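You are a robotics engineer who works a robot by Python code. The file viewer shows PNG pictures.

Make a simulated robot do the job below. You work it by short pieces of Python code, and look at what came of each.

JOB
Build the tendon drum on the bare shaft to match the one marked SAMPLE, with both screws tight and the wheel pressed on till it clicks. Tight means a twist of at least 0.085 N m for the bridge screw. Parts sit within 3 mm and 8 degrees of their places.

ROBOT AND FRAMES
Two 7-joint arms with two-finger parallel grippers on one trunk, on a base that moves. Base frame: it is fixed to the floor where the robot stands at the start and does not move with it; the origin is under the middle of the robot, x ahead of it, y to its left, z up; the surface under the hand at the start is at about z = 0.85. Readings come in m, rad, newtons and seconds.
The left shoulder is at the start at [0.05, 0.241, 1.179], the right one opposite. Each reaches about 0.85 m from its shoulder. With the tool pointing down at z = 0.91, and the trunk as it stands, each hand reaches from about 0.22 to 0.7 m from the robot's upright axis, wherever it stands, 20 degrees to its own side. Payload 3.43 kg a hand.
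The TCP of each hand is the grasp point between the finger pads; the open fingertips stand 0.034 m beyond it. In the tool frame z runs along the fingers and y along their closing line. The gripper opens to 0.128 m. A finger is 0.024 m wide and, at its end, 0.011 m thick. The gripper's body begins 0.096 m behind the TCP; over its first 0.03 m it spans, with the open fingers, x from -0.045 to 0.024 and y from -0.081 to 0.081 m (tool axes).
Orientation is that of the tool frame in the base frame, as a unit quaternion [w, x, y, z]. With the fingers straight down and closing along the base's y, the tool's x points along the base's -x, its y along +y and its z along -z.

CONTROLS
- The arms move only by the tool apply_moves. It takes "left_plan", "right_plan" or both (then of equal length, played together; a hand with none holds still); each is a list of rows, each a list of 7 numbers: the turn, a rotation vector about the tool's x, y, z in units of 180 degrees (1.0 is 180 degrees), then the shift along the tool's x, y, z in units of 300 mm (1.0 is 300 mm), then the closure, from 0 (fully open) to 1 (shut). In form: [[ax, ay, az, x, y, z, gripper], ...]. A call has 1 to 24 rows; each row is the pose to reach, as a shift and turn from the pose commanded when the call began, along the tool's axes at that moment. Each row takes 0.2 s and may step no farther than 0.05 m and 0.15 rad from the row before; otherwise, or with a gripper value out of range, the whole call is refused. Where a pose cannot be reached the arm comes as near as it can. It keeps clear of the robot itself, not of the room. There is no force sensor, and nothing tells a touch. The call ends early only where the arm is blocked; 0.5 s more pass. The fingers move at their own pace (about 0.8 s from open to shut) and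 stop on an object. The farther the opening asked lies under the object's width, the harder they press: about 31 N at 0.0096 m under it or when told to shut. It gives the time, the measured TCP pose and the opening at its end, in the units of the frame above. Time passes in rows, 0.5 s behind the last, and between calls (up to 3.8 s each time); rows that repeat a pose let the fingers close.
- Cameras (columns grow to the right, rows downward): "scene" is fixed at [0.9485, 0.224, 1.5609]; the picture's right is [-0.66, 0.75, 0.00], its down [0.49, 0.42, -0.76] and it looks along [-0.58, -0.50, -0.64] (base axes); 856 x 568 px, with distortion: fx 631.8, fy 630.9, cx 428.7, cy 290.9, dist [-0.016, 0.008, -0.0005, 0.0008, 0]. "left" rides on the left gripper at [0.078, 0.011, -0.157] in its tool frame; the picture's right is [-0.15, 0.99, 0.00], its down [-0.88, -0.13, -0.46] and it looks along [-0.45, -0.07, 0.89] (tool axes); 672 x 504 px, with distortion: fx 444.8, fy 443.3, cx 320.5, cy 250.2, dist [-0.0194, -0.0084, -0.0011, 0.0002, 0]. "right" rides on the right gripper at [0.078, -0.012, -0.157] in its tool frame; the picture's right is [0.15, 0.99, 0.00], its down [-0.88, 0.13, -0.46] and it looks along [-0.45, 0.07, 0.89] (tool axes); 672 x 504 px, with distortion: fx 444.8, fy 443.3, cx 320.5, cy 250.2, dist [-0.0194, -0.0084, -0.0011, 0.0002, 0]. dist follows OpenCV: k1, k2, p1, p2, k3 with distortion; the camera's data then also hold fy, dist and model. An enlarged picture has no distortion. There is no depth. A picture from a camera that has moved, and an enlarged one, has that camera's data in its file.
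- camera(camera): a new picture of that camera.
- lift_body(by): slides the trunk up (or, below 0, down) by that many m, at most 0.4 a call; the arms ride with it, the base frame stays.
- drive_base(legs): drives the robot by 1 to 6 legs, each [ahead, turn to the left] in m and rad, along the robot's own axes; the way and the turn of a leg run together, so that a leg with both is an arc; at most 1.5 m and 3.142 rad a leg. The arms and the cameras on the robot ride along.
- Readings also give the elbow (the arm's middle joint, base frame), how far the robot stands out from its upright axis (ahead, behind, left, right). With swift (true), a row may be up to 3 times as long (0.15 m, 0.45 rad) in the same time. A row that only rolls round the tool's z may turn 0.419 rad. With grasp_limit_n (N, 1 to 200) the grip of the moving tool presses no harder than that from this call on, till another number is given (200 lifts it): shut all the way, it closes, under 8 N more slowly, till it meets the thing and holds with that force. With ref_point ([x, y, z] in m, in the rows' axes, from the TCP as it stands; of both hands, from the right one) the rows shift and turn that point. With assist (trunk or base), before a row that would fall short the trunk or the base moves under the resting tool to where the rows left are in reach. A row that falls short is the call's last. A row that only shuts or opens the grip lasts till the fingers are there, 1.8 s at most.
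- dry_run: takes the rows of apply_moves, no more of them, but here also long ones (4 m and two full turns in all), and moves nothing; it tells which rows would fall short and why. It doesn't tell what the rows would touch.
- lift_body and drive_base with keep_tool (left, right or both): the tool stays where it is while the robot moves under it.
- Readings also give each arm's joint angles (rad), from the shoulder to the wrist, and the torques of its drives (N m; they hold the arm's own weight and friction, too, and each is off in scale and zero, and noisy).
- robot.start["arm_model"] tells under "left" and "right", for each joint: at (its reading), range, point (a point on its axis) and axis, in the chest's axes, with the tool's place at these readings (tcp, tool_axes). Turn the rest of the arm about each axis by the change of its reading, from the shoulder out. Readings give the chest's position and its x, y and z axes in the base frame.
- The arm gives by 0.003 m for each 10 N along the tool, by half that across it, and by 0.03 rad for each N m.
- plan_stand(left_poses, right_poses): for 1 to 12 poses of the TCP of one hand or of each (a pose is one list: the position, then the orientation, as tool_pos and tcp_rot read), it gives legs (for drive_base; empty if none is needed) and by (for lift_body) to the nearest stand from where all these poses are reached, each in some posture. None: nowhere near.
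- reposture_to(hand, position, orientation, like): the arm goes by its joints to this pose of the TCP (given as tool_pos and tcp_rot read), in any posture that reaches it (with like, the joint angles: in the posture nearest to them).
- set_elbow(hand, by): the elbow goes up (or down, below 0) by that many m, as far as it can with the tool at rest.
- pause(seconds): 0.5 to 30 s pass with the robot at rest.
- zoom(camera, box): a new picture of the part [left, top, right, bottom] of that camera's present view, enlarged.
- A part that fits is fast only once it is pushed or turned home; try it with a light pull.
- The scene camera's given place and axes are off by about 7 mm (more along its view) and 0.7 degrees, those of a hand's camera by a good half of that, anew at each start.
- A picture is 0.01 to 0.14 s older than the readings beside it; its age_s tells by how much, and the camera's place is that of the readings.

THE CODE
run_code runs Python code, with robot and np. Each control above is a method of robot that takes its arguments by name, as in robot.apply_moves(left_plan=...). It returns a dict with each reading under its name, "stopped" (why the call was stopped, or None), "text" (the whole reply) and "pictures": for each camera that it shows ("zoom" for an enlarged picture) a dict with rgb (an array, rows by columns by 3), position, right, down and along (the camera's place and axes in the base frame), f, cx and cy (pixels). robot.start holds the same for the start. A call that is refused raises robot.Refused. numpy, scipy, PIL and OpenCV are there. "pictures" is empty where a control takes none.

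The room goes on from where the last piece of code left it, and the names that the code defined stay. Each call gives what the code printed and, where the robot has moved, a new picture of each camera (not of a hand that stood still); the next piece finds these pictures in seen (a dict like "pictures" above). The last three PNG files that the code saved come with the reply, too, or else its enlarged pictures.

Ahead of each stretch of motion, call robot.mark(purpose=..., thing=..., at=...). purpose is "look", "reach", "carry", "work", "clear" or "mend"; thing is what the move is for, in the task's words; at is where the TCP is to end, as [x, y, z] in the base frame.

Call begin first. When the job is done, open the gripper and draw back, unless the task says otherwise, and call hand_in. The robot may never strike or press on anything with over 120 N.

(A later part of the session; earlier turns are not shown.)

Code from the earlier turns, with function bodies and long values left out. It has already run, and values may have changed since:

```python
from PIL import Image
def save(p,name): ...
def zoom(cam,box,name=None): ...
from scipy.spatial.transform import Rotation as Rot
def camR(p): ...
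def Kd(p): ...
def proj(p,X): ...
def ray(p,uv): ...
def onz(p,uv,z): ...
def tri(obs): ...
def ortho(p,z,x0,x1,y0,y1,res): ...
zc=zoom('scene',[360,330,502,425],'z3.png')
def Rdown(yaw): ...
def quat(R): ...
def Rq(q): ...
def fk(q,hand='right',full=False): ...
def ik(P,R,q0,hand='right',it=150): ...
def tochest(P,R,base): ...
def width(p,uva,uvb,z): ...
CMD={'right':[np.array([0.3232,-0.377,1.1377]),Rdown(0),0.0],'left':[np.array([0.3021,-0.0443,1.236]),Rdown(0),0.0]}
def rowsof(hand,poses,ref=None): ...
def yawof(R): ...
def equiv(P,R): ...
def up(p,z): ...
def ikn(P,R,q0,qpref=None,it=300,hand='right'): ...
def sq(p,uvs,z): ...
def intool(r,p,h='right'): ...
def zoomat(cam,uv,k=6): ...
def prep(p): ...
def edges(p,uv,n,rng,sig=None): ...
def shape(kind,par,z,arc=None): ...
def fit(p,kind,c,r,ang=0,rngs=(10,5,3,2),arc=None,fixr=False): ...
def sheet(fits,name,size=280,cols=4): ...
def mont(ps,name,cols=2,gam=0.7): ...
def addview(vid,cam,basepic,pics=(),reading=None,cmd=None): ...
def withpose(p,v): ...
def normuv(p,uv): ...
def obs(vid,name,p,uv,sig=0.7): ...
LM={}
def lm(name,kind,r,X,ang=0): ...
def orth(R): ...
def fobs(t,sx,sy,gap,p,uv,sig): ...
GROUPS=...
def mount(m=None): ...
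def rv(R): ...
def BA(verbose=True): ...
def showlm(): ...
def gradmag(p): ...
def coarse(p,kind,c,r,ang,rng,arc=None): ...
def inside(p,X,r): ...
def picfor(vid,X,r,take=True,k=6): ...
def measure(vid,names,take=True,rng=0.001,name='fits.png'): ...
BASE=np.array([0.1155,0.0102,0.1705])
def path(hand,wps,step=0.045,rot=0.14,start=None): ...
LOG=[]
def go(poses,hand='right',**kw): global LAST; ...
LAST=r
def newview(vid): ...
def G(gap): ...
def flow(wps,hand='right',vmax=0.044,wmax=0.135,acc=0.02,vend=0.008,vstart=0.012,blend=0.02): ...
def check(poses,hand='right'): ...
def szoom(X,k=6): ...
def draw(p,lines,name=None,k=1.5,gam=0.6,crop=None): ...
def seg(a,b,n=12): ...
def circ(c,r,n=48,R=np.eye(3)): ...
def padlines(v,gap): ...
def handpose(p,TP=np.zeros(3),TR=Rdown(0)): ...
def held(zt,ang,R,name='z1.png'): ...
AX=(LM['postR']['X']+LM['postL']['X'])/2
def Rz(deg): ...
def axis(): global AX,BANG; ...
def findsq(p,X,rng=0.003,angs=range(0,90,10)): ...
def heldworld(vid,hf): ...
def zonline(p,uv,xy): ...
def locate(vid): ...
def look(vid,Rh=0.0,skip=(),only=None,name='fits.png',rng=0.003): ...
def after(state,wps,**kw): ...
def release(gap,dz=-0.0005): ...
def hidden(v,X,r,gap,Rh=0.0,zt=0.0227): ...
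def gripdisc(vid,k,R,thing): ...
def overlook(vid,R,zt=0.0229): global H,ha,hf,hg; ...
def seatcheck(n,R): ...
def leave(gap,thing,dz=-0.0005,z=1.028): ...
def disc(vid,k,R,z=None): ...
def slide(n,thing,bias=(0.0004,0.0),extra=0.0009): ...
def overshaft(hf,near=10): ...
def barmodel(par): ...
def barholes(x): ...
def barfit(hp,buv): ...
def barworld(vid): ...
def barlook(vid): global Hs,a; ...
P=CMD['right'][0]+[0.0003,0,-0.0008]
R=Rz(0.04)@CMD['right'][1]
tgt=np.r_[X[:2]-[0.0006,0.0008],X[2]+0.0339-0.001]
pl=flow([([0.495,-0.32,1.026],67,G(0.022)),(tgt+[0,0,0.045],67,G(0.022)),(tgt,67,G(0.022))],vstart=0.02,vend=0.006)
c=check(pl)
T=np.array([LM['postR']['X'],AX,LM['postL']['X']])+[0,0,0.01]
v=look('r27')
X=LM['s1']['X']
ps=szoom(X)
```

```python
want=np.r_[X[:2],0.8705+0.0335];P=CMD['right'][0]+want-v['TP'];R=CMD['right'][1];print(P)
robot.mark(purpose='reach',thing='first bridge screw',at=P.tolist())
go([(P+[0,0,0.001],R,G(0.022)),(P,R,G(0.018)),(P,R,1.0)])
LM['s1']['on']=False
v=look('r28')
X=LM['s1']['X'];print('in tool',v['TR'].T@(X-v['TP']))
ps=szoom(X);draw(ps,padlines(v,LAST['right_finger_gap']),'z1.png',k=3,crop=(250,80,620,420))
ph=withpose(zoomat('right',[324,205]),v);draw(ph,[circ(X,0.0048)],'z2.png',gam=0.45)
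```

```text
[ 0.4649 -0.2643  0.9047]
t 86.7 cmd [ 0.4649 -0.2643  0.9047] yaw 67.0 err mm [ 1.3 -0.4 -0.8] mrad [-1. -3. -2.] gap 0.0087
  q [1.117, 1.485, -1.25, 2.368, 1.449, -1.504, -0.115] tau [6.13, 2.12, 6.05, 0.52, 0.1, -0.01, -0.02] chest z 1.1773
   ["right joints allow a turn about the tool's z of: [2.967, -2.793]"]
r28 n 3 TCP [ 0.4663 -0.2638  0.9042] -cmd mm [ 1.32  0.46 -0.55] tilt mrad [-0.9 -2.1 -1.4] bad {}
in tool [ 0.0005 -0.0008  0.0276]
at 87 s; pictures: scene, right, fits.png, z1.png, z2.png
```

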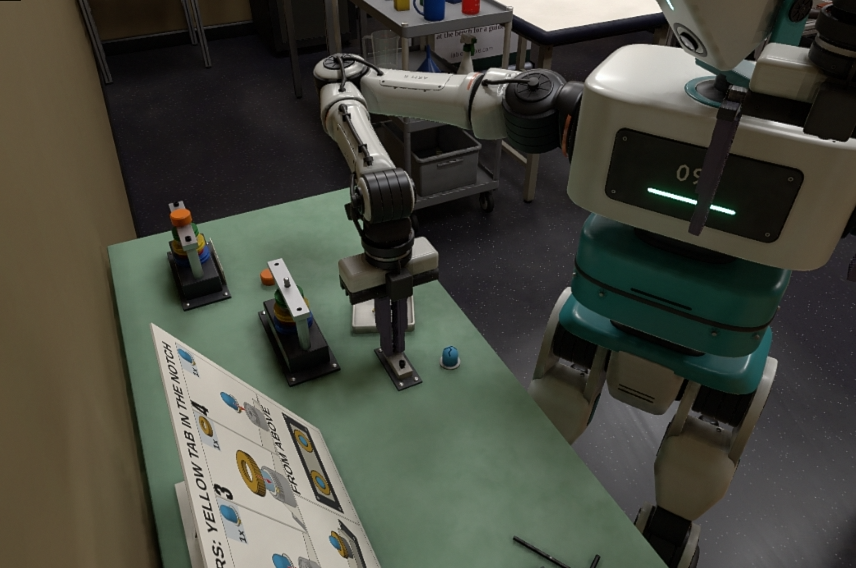

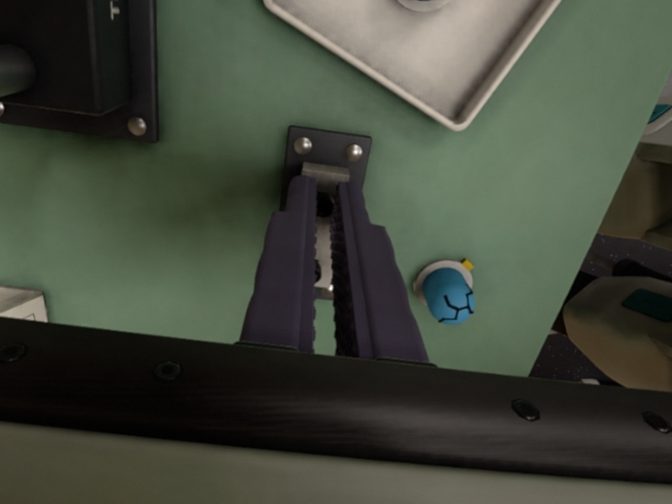

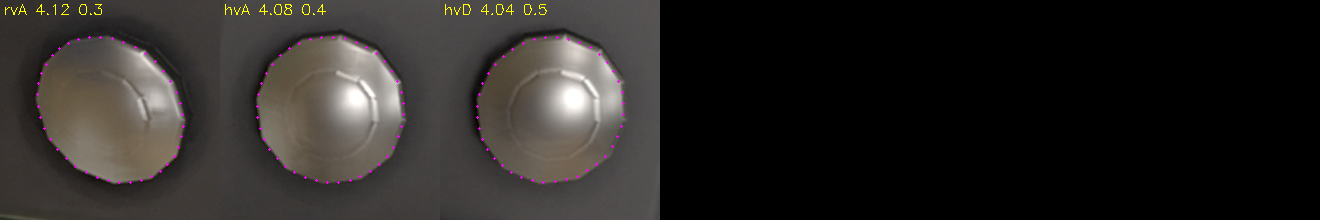

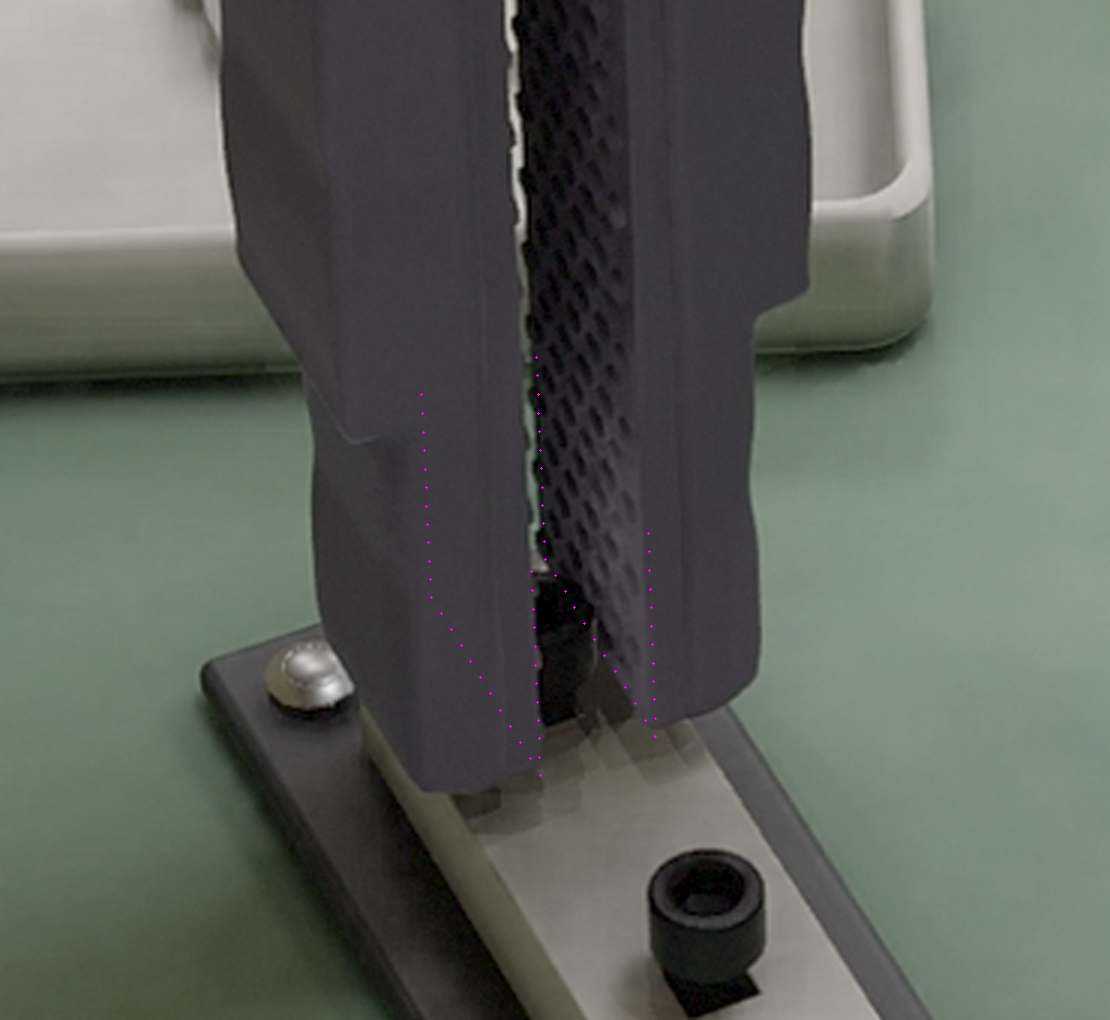

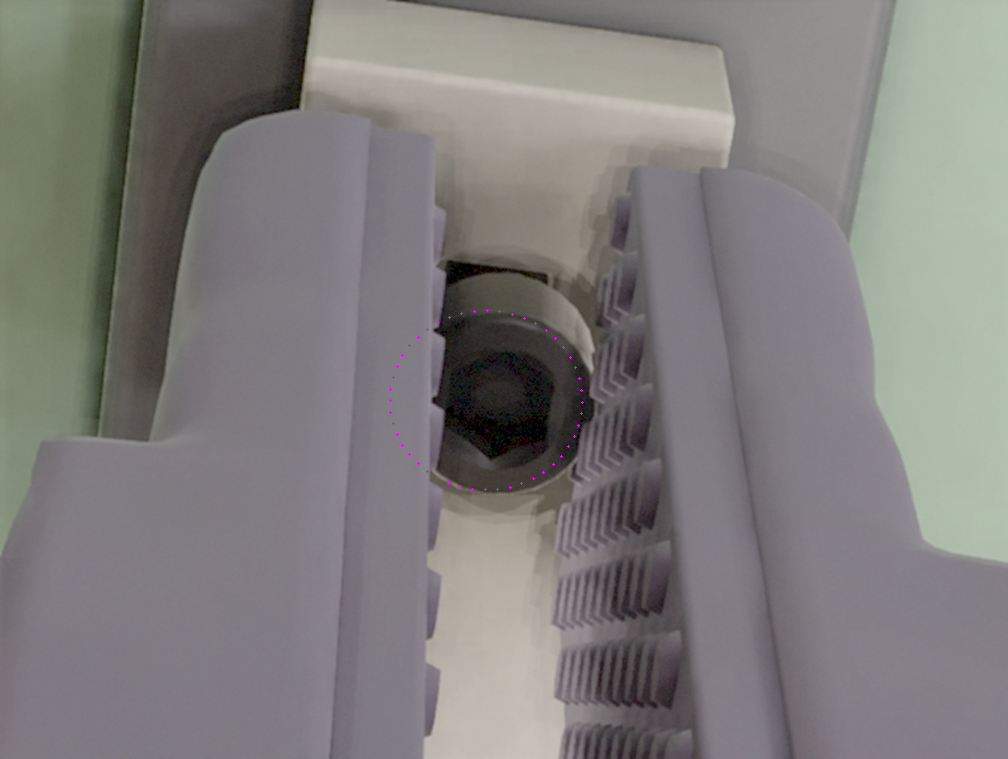

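```python
P=CMD['right'][0];HR=LM['postR']['X']+[0,0,0.010];HL=LM['postL']['X']+[0,0,0.010]
yaw=176
tgt=HR+[0,0,0.0513+0.005]-np.array([0.0006,0.0005,-0.0006])+Rz(yaw)@[0.0005,0,0]
p1=[(P+[0,0,dz],CMD['right'][1],1.0) for dz in(0.005,0.016)]
pl=p1+after(p1[-1],[(P+[0,0,0.04],70,1),([0.485,-0.36,1.04],120,1),(np.r_[tgt[:2],1.04],yaw,1),(tgt,yaw,1)],vmax=0.044,acc=0.015,vstart=0.018,blend=0.018)
c=check(pl);print(len(pl),c);print(np.array([np.r_[p[0],np.degrees(yawof(p[1]))] for p in pl]))
```

```text
20 every row is in reach
[[  0.4649  -0.2643   0.9097  67.    ]
 [  0.4649  -0.2643   0.9207  67.    ]
 [  0.465   -0.2647   0.9363  69.04  ]
 [  0.4666  -0.2724   0.9528  74.2105]
 [  0.4696  -0.2865   0.9668  81.5789]
 [  0.4726  -0.3009   0.9812  89.1228]
 [  0.4756  -0.315    0.9952  96.4912]
 [  0.4786  -0.3294   1.0096 104.0351]
 [  0.4815  -0.3435   1.0236 111.4035]
 [  0.4845  -0.3576   1.0371 118.7719]
 [  0.4884  -0.3711   1.04   126.3197]
 [  0.4923  -0.3842   1.04   133.6928]
 [  0.4962  -0.3972   1.04   141.0658]
 [  0.5002  -0.4105   1.04   148.6144]
 [  0.5041  -0.4235   1.04   155.9875]
 [  0.5081  -0.4368   1.04   163.5361]
 [  0.5116  -0.4486   1.04   170.2069]
 [  0.514   -0.4563   1.038  174.9467]
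 [  0.5147  -0.4588   1.0285 176.    ]
 [  0.5147  -0.4588   1.0208 176.    ]]
at 87 s; pictures: scene
```

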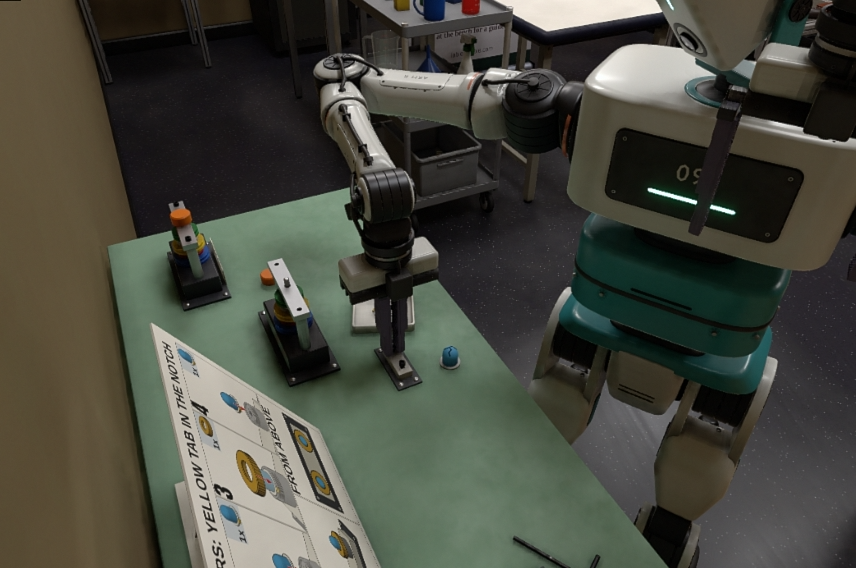

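```python
robot.mark(purpose='carry',thing='first bridge screw',at=tgt.tolist());go(pl)
v=look('r29')
def scr(v,c=(0.0005,0,0.0273),L=0.024):
    top=v['TP']+v['TR']@np.array(c);return top,top+v['TR']@[0,0,L]
top,tip=scr(v);print(top,tip,(tip-HR)*1000)
ps=szoom(HR);draw(ps,[circ(HR,0.0039),circ(tip,0.003,24)],'z1.png',k=5,crop=(330,160,530,360))
ph=withpose(zoomat('right',[324,200]),v);draw(ph,[circ(top,0.0048),circ(tip,0.003,24),circ(HR,0.0039)],'z2.png',gam=0.45,k=3,crop=(180,100,500,420))
```

```text
t 91.1 cmd [ 0.5147 -0.4588  1.0208] yaw 176.0 err mm [ 1.2 -0.1  0.8] mrad [-0. -2.  4.] gap 0.0087
  q [1.34, 1.728, -1.101, 1.845, 1.672, -1.791, -2.766] tau [4.71, 2.21, 7.75, -0.82, -0.02, 0.07, -0.09] chest z 1.1742
   ["right joints allow a turn about the tool's z of: [5.76, -0.175]"]
r29 n 4 TCP [ 0.5152 -0.4584  1.0212] -cmd mm [0.44 0.36 0.45] tilt mrad [-0.1 -2.7  3.1] bad {'rvA': array([-0.4 , -2.21])}
r29 n 3 TCP [ 0.5151 -0.4585  1.021 ] -cmd mm [0.35 0.32 0.26] tilt mrad [-0.  -2.4  3.1] bad {}
[ 0.5156 -0.4585  0.9937] [ 0.5157 -0.4585  0.9697] [-0.1267 -0.179   5.8644]
at 91 s; pictures: scene, right, fits.png, z1.png, z2.png
```

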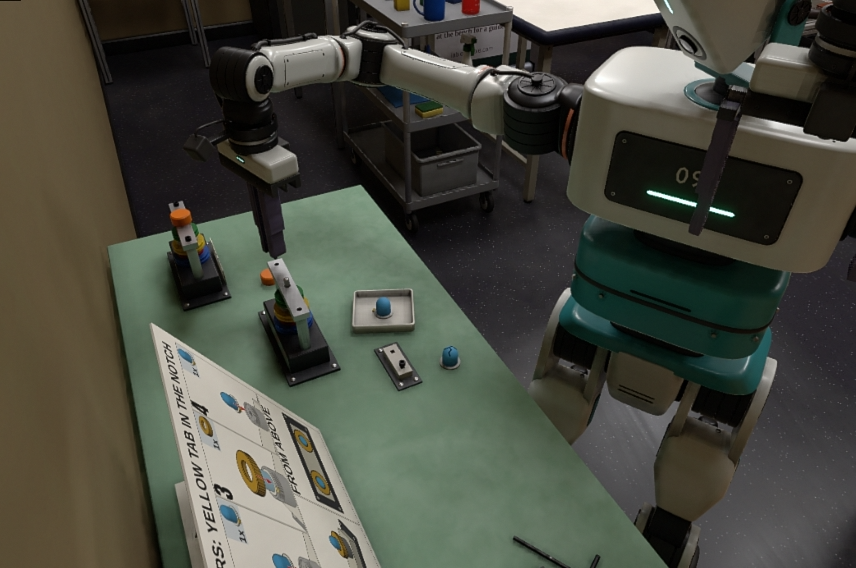

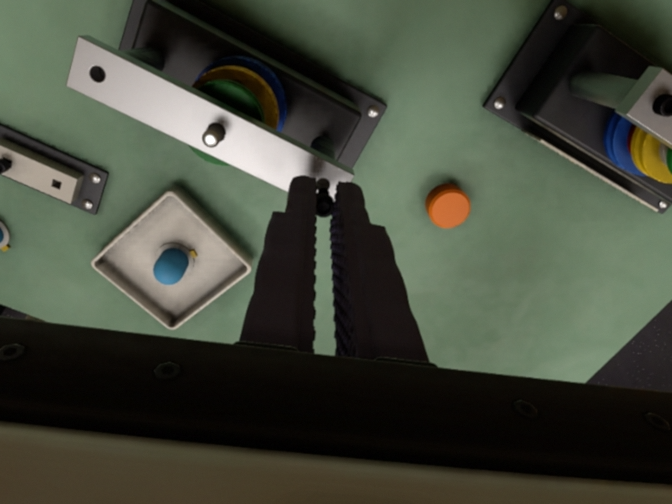

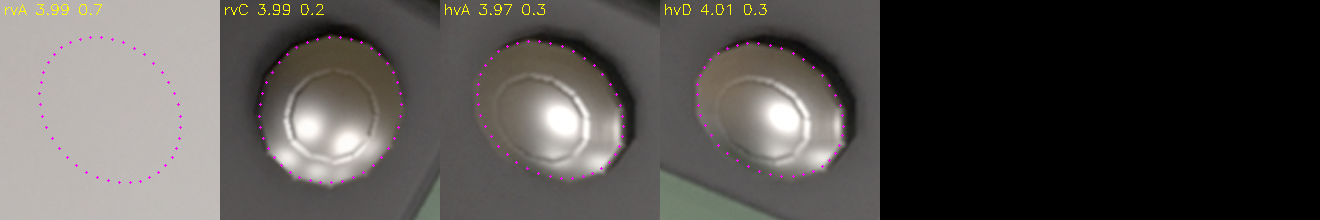

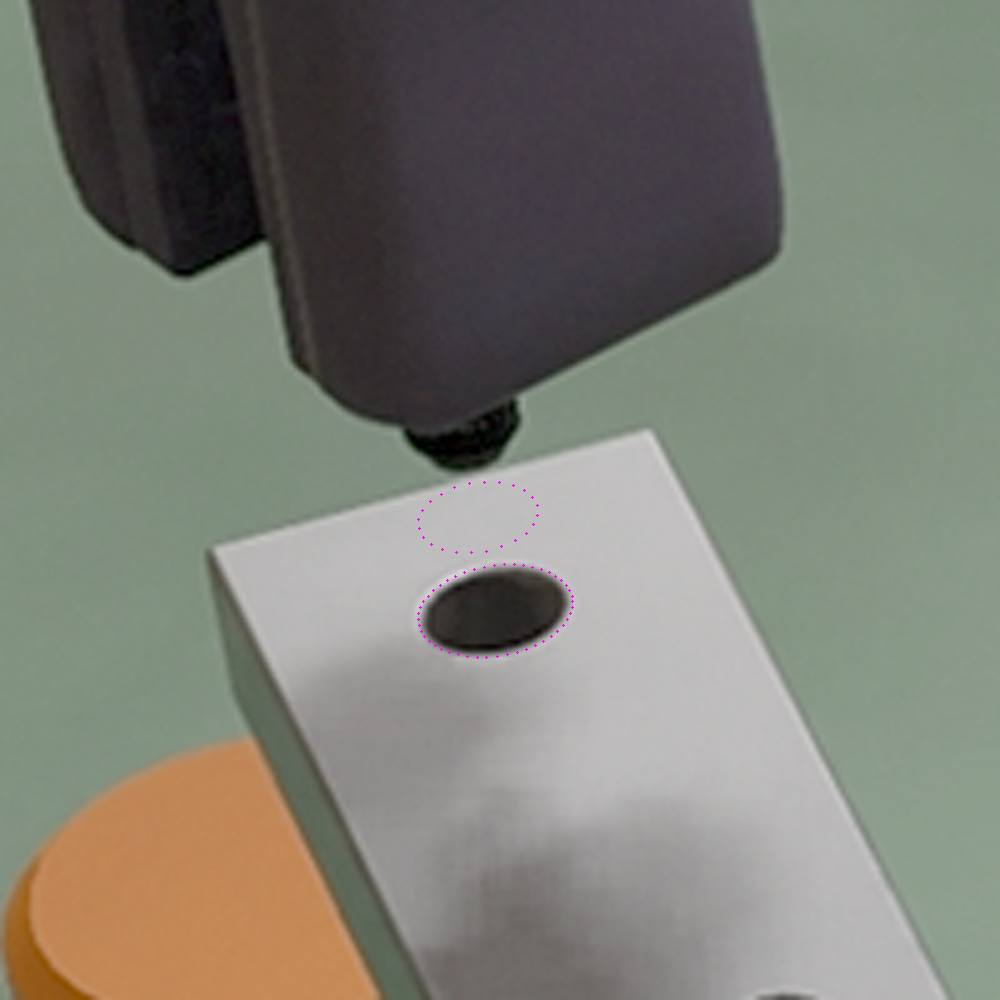

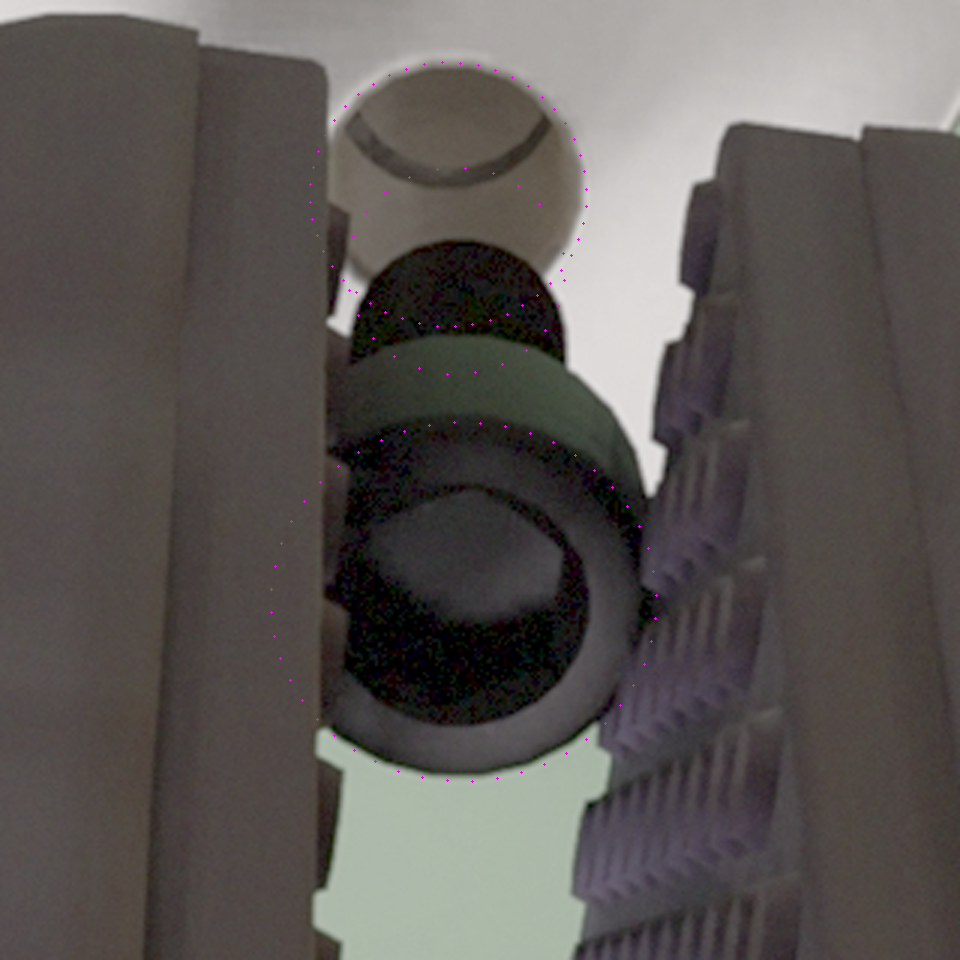

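```python
def un(uv,k,crop): return (np.array(uv)+0.5)/k-0.5+np.array(crop[:2])
ring,e=tri([(ps,un([462,422],5,(330,160))),(ph,un([459,342],3,(180,100)))]);print(ring,e,'off',(ring-HR)*1000,'in tool',v['TR'].T@(ring-v['TP'])*1000)
ht=onz(ph,un([463,600],3,(180,100)),top[2]);print('head',(ht-HR)*1000,v['TR'].T@(ht-v['TP'])*1000)
p=zoomat('right',[616,135],4);draw(p,[],'z1.png',k=1.6)
```

```text
[ 0.5157 -0.4585  0.9757] [0.00013899669589239238, 0.00013899669589244085] off [-0.1102 -0.1651 11.8542] in tool [ 0.5301 -0.0157 45.3103]
head [-0.0909 -0.1638 29.8644] [ 0.5928 -0.0206 27.3002]
at 91 s; pictures: z1.png
```

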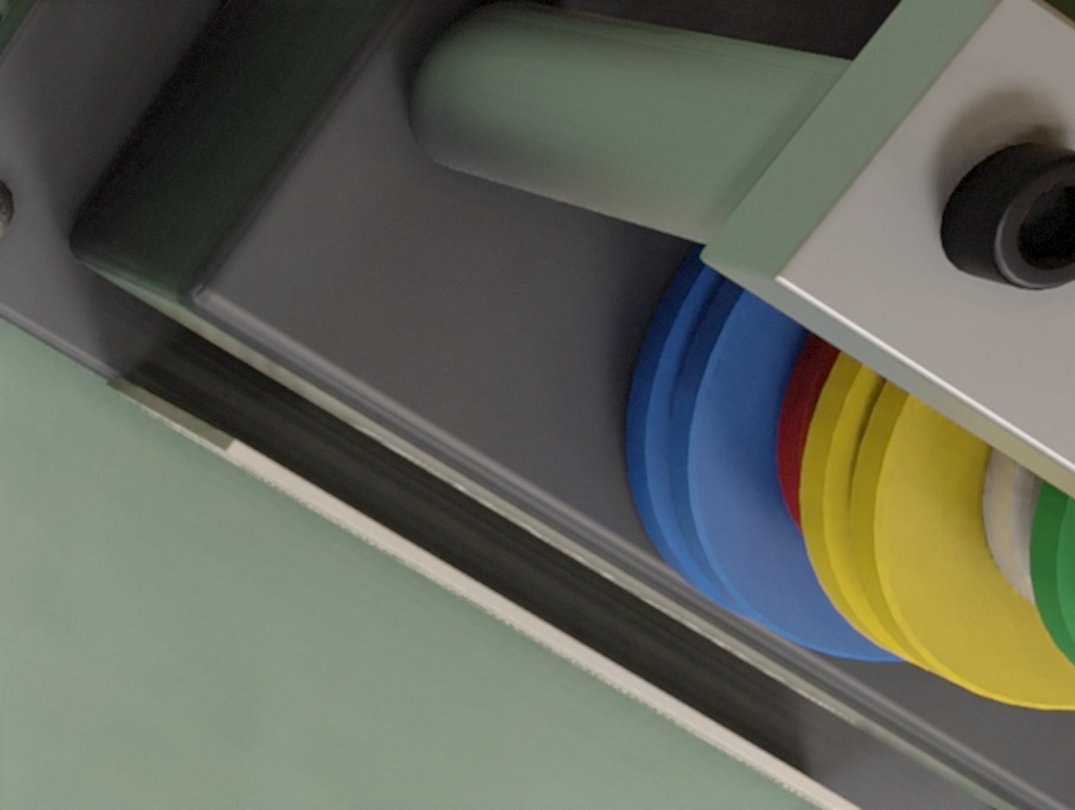

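```python
for k,uv in (('svA',[499,104]),('svB',[560,14]),('svD',[663,205])):
    lm(k,'c',0.004,onz(v['base'],uv,0.8573))
o=measure('r29',['svA','svB'],rng=0.002,name='z2.png')
for k in('svA','svB'):
    if k in v['fit']: LM[k]['X']=v['fit'][k]['c'];GROUPS[1].append(k)
LM['svD']['on']=False
P=CMD['right'][0]+[0.00005,0.00015,0];R=CMD['right'][1]
poses=[(P+[0,0,dz],R,1.0) for dz in(-0.004,-0.008,-0.0105,-0.013,-0.0165,-0.019)]
robot.mark(purpose='carry',thing='first bridge screw',at=poses[-1][0].tolist());go(poses)
def screwlook(vid,Hh,c=(0.00055,0,0.0273),skip=()):
    global v,ph,ps
    v=look(vid,skip=list(skip))
    top,tip=scr(v,c,0.020);print('head top - hole (mm)',np.round((top-Hh)*1000,2),'fingertips over bridge',round((v['TP'][2]-0.0335-Hh[2])*1000,2))
    ps=szoom(Hh);a=draw(ps,[circ(Hh,0.0039)],k=3,crop=(320,150,540,370))
    ph=withpose(zoomat('right',[324,200]),v);b=draw(ph,[circ(top,0.0048),circ(Hh,0.0039)],gam=0.45,k=2,crop=(170,110,500,440))
    Image.fromarray(np.hstack([a,b])).save('z1.png')
screwlook('r30',HR,skip=['rvA'])
```

```text
t 92.8 cmd [ 0.5148 -0.4586  1.0018] yaw 176.0 err mm [ 0.9 -0.4 -0.3] mrad [-0. -4.  2.] gap 0.0088
  q [1.311, 1.744, -1.143, 1.861, 1.662, -1.719, -2.77] tau [4.76, 2.52, 8.27, -0.48, 0.17, -0.03, -0.04] chest z 1.1742
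   ["right joints allow a turn about the tool's z of: [5.76, -0.175]"]
r30 n 4 TCP [ 0.5153 -0.4586  1.0013] -cmd mm [ 0.5  -0.   -0.48] tilt mrad [ 0.2 -3.7  1.9] bad {}
head top - hole (mm) [ 0.1  -0.35 10.12] fingertips over bridge 3.92
at 93 s; pictures: scene, right, z2.png, fits.png, z1.png
```

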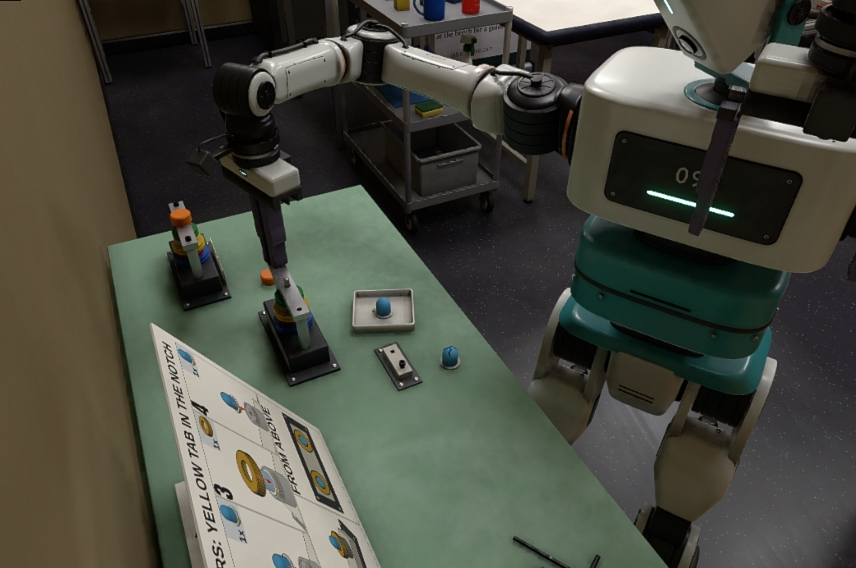

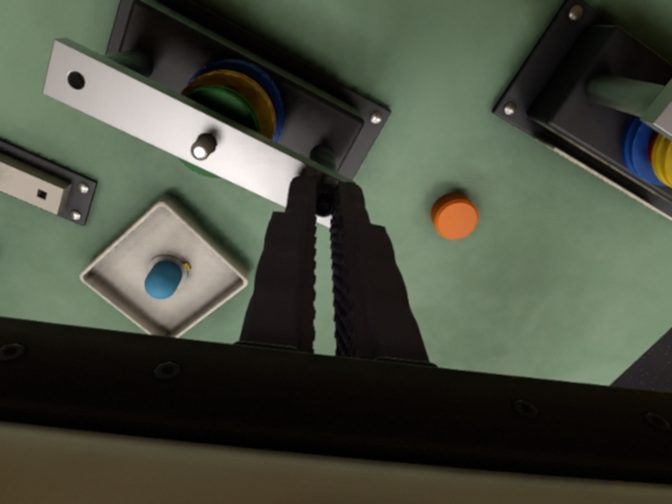

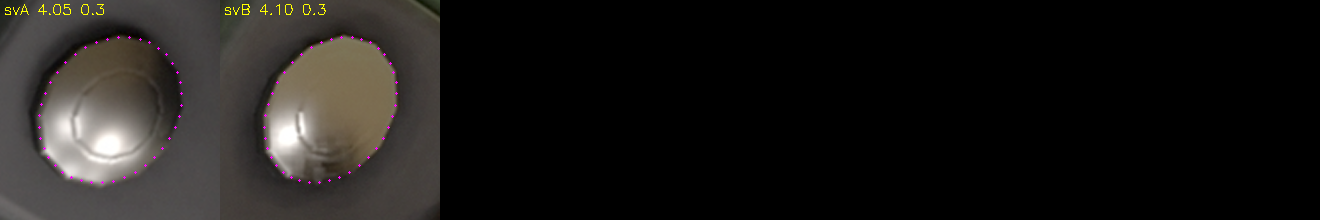

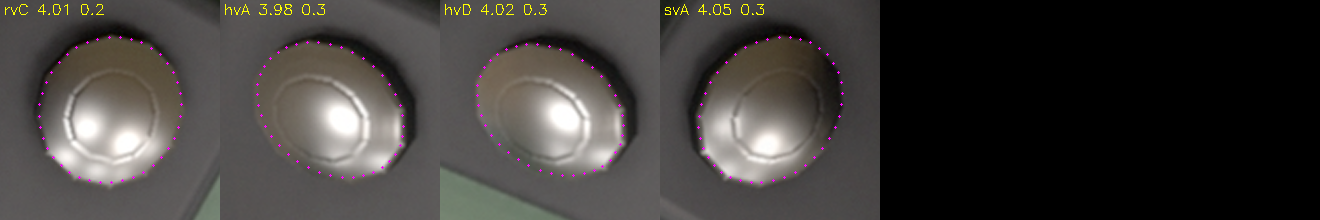

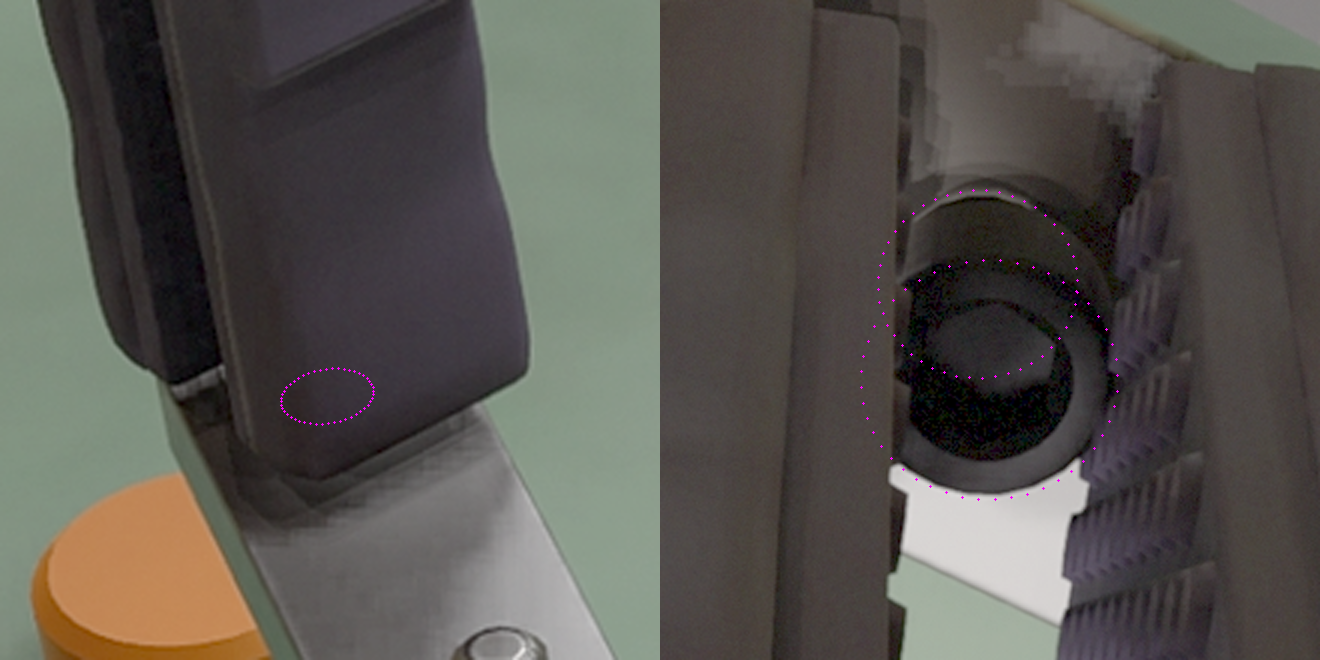

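```python
def wrench(r,ref):
    q=np.array(r['right_joint angles']);p,Rr,Ps,As=fk(q,'right',True);J=np.r_[np.cross(As,p-Ps).T,As.T]
    dt=np.array(r['right_joint torques'])-np.array(ref['right_joint torques']);w=1/np.array([.35,.45,.35,.35,.08,.08,.03])
    A_=np.vstack([J.T*w[:,None],np.diag([0,0,0,10,10,0.])]);F=np.linalg.lstsq(A_,np.r_[dt*w,np.zeros(6)],rcond=None)[0]
    Rb_=Rot.from_euler('z',BASE[2]).as_matrix();return np.round(np.r_[Rb_@F[:3],Rb_@F[3:]],2)
REF=LAST
P=CMD['right'][0]+[-0.0001,0.0003,-0.002];R=CMD['right'][1]
robot.mark(purpose='work',thing='first bridge screw',at=P.tolist());go([(P+[0,0,0.001],R,1.0),(P,R,1.0)])
print('force by hand',wrench(LAST,REF))
screwlook('r31',HR,skip=['rvA'])
```

```text
t 93.3 cmd [ 0.5147 -0.4583  0.9998] yaw 176.0 err mm [ 1.  -0.7  1.7] mrad [-0. -6. -0.] gap 0.0087
  q [1.309, 1.745, -1.143, 1.861, 1.662, -1.717, -2.77] tau [2.96, 2.07, 6.1, -0.19, 0.12, 0.25, -0.1] chest z 1.1743
   ["right joints allow a turn about the tool's z of: [5.76, -0.175]"]
force by hand [ 1.07  0.01 -7.57  0.01 -0.02  0.06]
r31 n 4 TCP [ 0.5151 -0.4586  1.0013] -cmd mm [ 0.48 -0.26  1.51] tilt mrad [ 0.1 -5.4  2. ] bad {}
head top - hole (mm) [ 0.02 -0.31 10.11] fingertips over bridge 3.91
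at 93 s; pictures: scene, fits.png, z1.png
```

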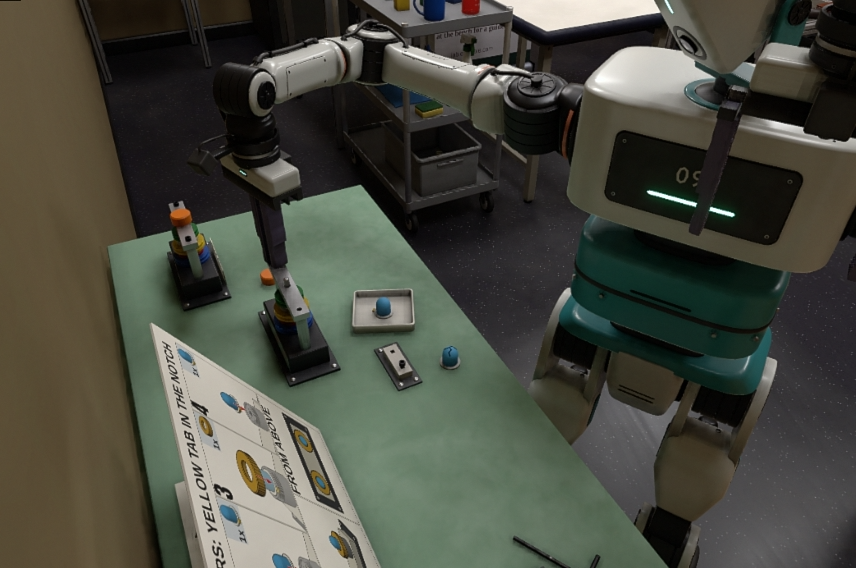

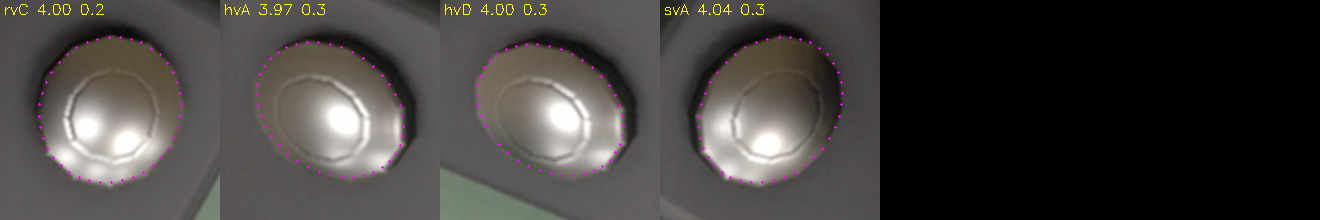

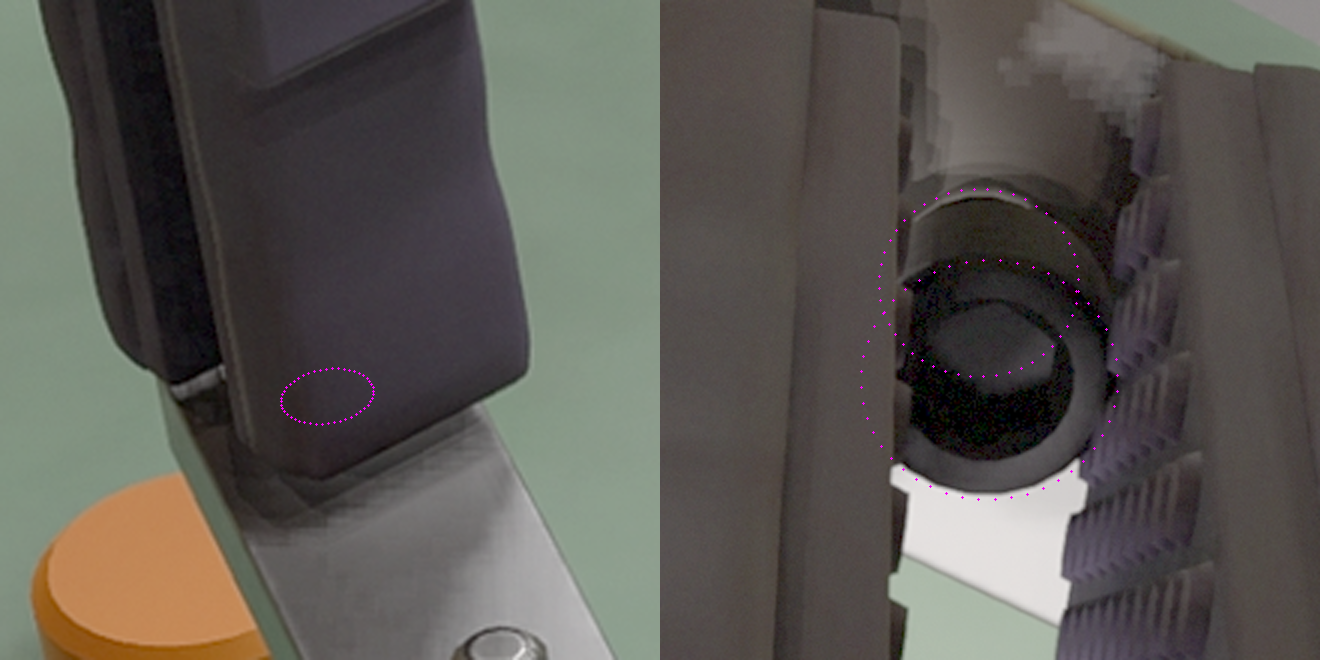

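```python
def report(r):
    P=np.array(r['right_tool_pos']);R=Rq(r['right_tcp_rot'])
    print('t',r['time'],'cmd',CMD['right'][0],'yaw %.1f'%np.degrees(yawof(CMD['right'][1])),'err mm',np.round((P-CMD['right'][0])*1000,1),'mrad',np.round(rv(R@CMD['right'][1].T)*1000,0),'gap',r['right_finger_gap'])
    print('  q',r['right_joint angles'],'tau',r['right_joint torques'],'chest z',r['chest position'][2])
    extra=[l for l in r['text'].split('\n') if not any(l.startswith(s) for s in('time','left_','right_','trunk t','robot x','stands','chest'))]
    print('  ',extra,r['stopped'] or '')
def roll(deg,cx=0.0,dz=0.0,g=None,step=0.40,pre=(),post=()):
    """clockwise from above for deg>0, about a point cx along the tool's x; dz down"""
    global LAST
    P0,R0_,g0=CMD['right'];g=g0 if g is None else g;a=np.radians(deg)
    for n in range(1,30):
        w=np.minimum(np.minimum(0.55+0.45*np.arange(n),0.55+0.45*np.arange(n)[::-1]),1)*step
        if w.sum()>=abs(a): break
    s=np.cumsum(w)/w.sum()
    rows=[list(p) for p in pre]+[[0,0,float(a*u/np.pi),0,0,float(dz*u/0.3),g] for u in s]
    rows+=[rows[-1][:6]+[q] for q in post]
    kw=dict(ref_point=[cx,0,0]) if cx else {}
    r=robot.apply_moves(right_plan=rows,**kw);LAST=r
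    R1=R0_@Rot.from_rotvec([0,0,a]).as_matrix()
    CMD['right']=[P0+R0_@[cx,0,dz]-R1@[cx,0,0],R1,rows[-1][6]]
    LOG.append(('right',CMD['right'][0].copy(),R1.copy(),r));report(r);return r
robot.mark(purpose='work',thing='first bridge screw',at=CMD['right'][0].tolist())
roll(150,cx=0.00055,step=0.3)
print('force by hand',wrench(LAST,REF))
screwlook('r32',HR)
```

```text
t 95.7 cmd [ 0.5157 -0.4581  0.9998] yaw 26.0 err mm [ 1.4 -0.4  1.3] mrad [-5.  5. -6.] gap 0.0087
  q [1.325, 1.733, -1.157, 1.855, 1.655, -1.728, -0.14] tau [3.37, 0.96, 6.81, -0.23, 0.18, 0.2, -0.02] chest z 1.1736
   ["right joints allow a turn about the tool's z of: [3.142, -2.793]"] 
force by hand [ 1.13  0.67 -5.74 -0.05  0.03 -0.02]
r32 n 11 TCP [ 0.5164 -0.4579  1.0008] -cmd mm [0.72 0.24 1.  ] tilt mrad [-4.3  4.7 -6.3] bad {}
head top - hole (mm) [-0.01  0.07  9.6 ] fingertips over bridge 3.4
at 96 s; pictures: scene, right, fits.png, z1.png
```

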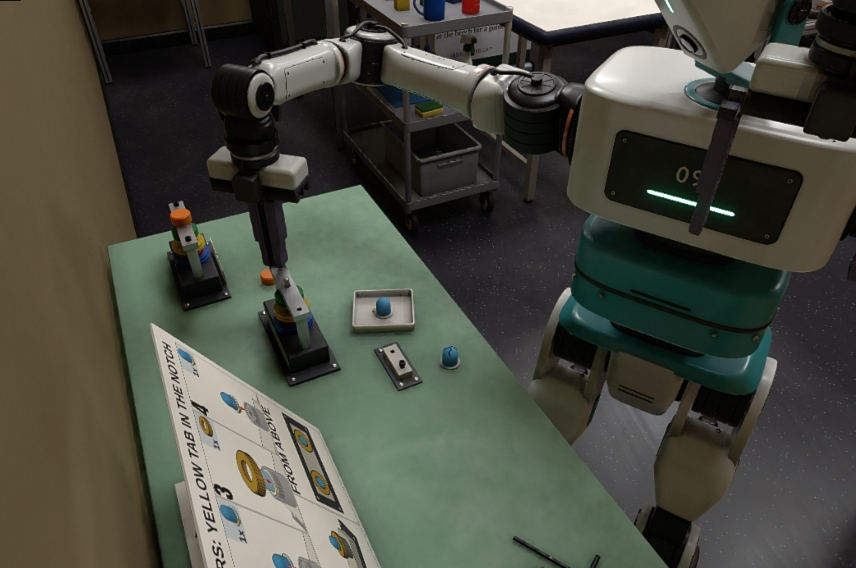

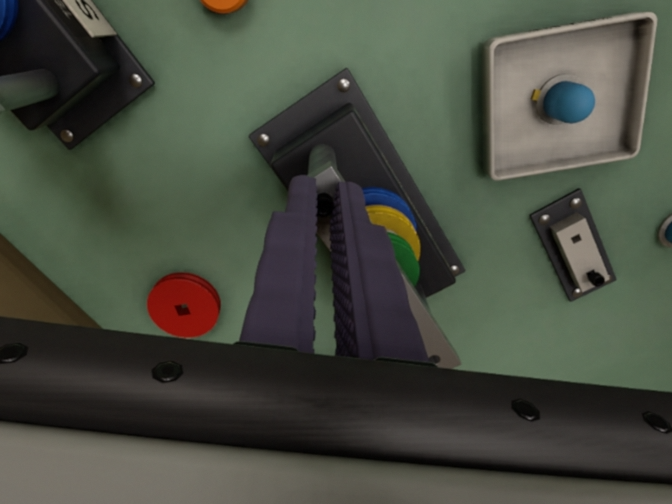

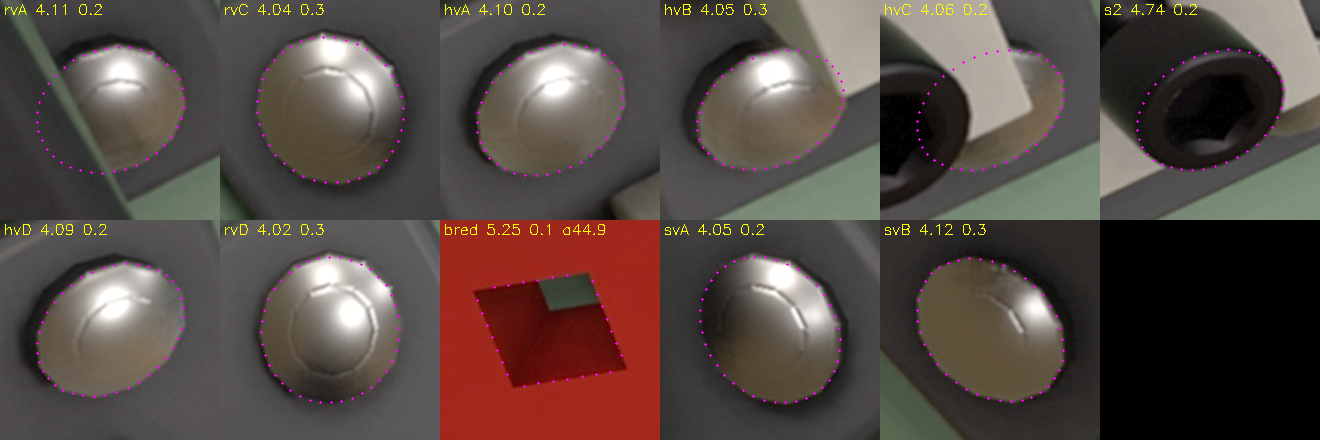

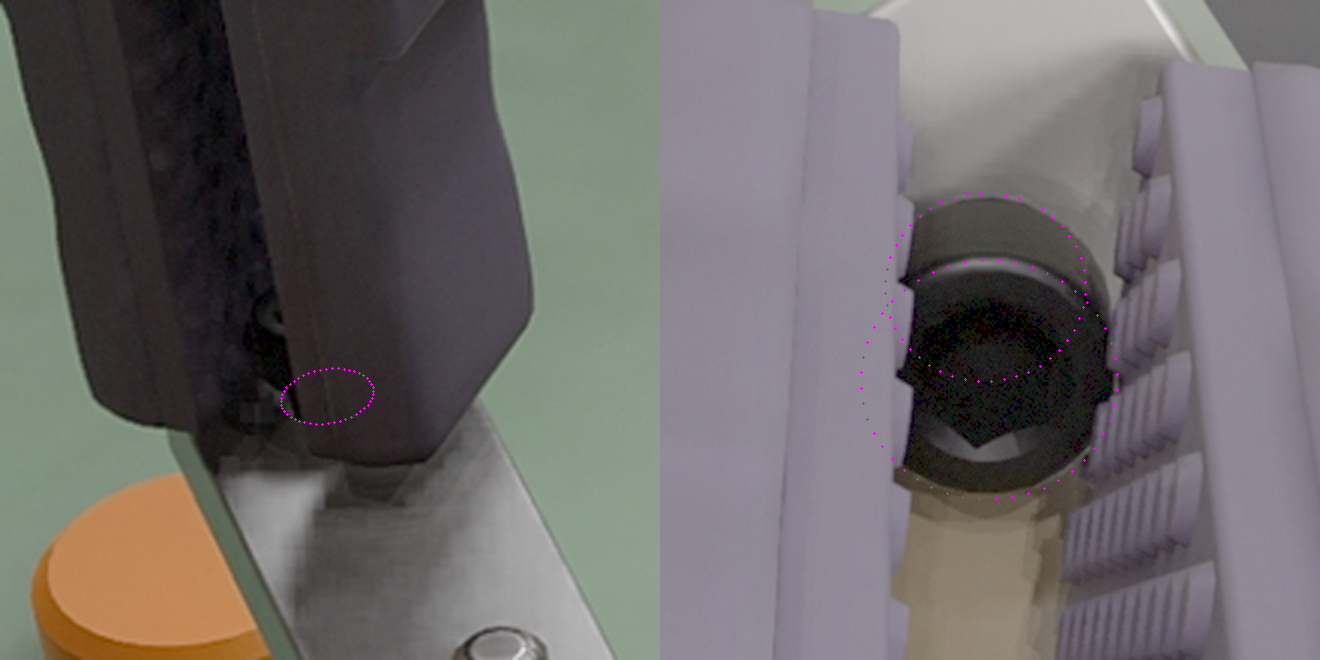

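```python
roll(174,cx=0.00055)
print('force by hand',wrench(LAST,REF))
screwlook('r33',HR)
```

```text
t 97.8 cmd [ 0.5147 -0.4587  0.9998] yaw -148.0 err mm [ 1.2 -0.  -0.1] mrad [ 1.  4. -1.] gap 0.0087
  q [1.285, 1.738, -1.124, 1.852, 1.665, -1.719, 2.883] tau [4.82, 1.68, 8.55, -0.56, 0.14, 0.42, 0.0] chest z 1.1733
   ["right joints allow a turn about the tool's z of: [0.0, -5.76]"] 
force by hand [ 1.93  0.54 -0.62 -0.01  0.01 -0.04]
r33 n 5 TCP [ 0.5157 -0.4589  1.0002] -cmd mm [ 0.92 -0.26  0.45] tilt mrad [2.8 4.8 2.4] bad {}
head top - hole (mm) [ 0.19 -0.24  9.05] fingertips over bridge 2.85
at 98 s; pictures: scene, right, fits.png, z1.png
```

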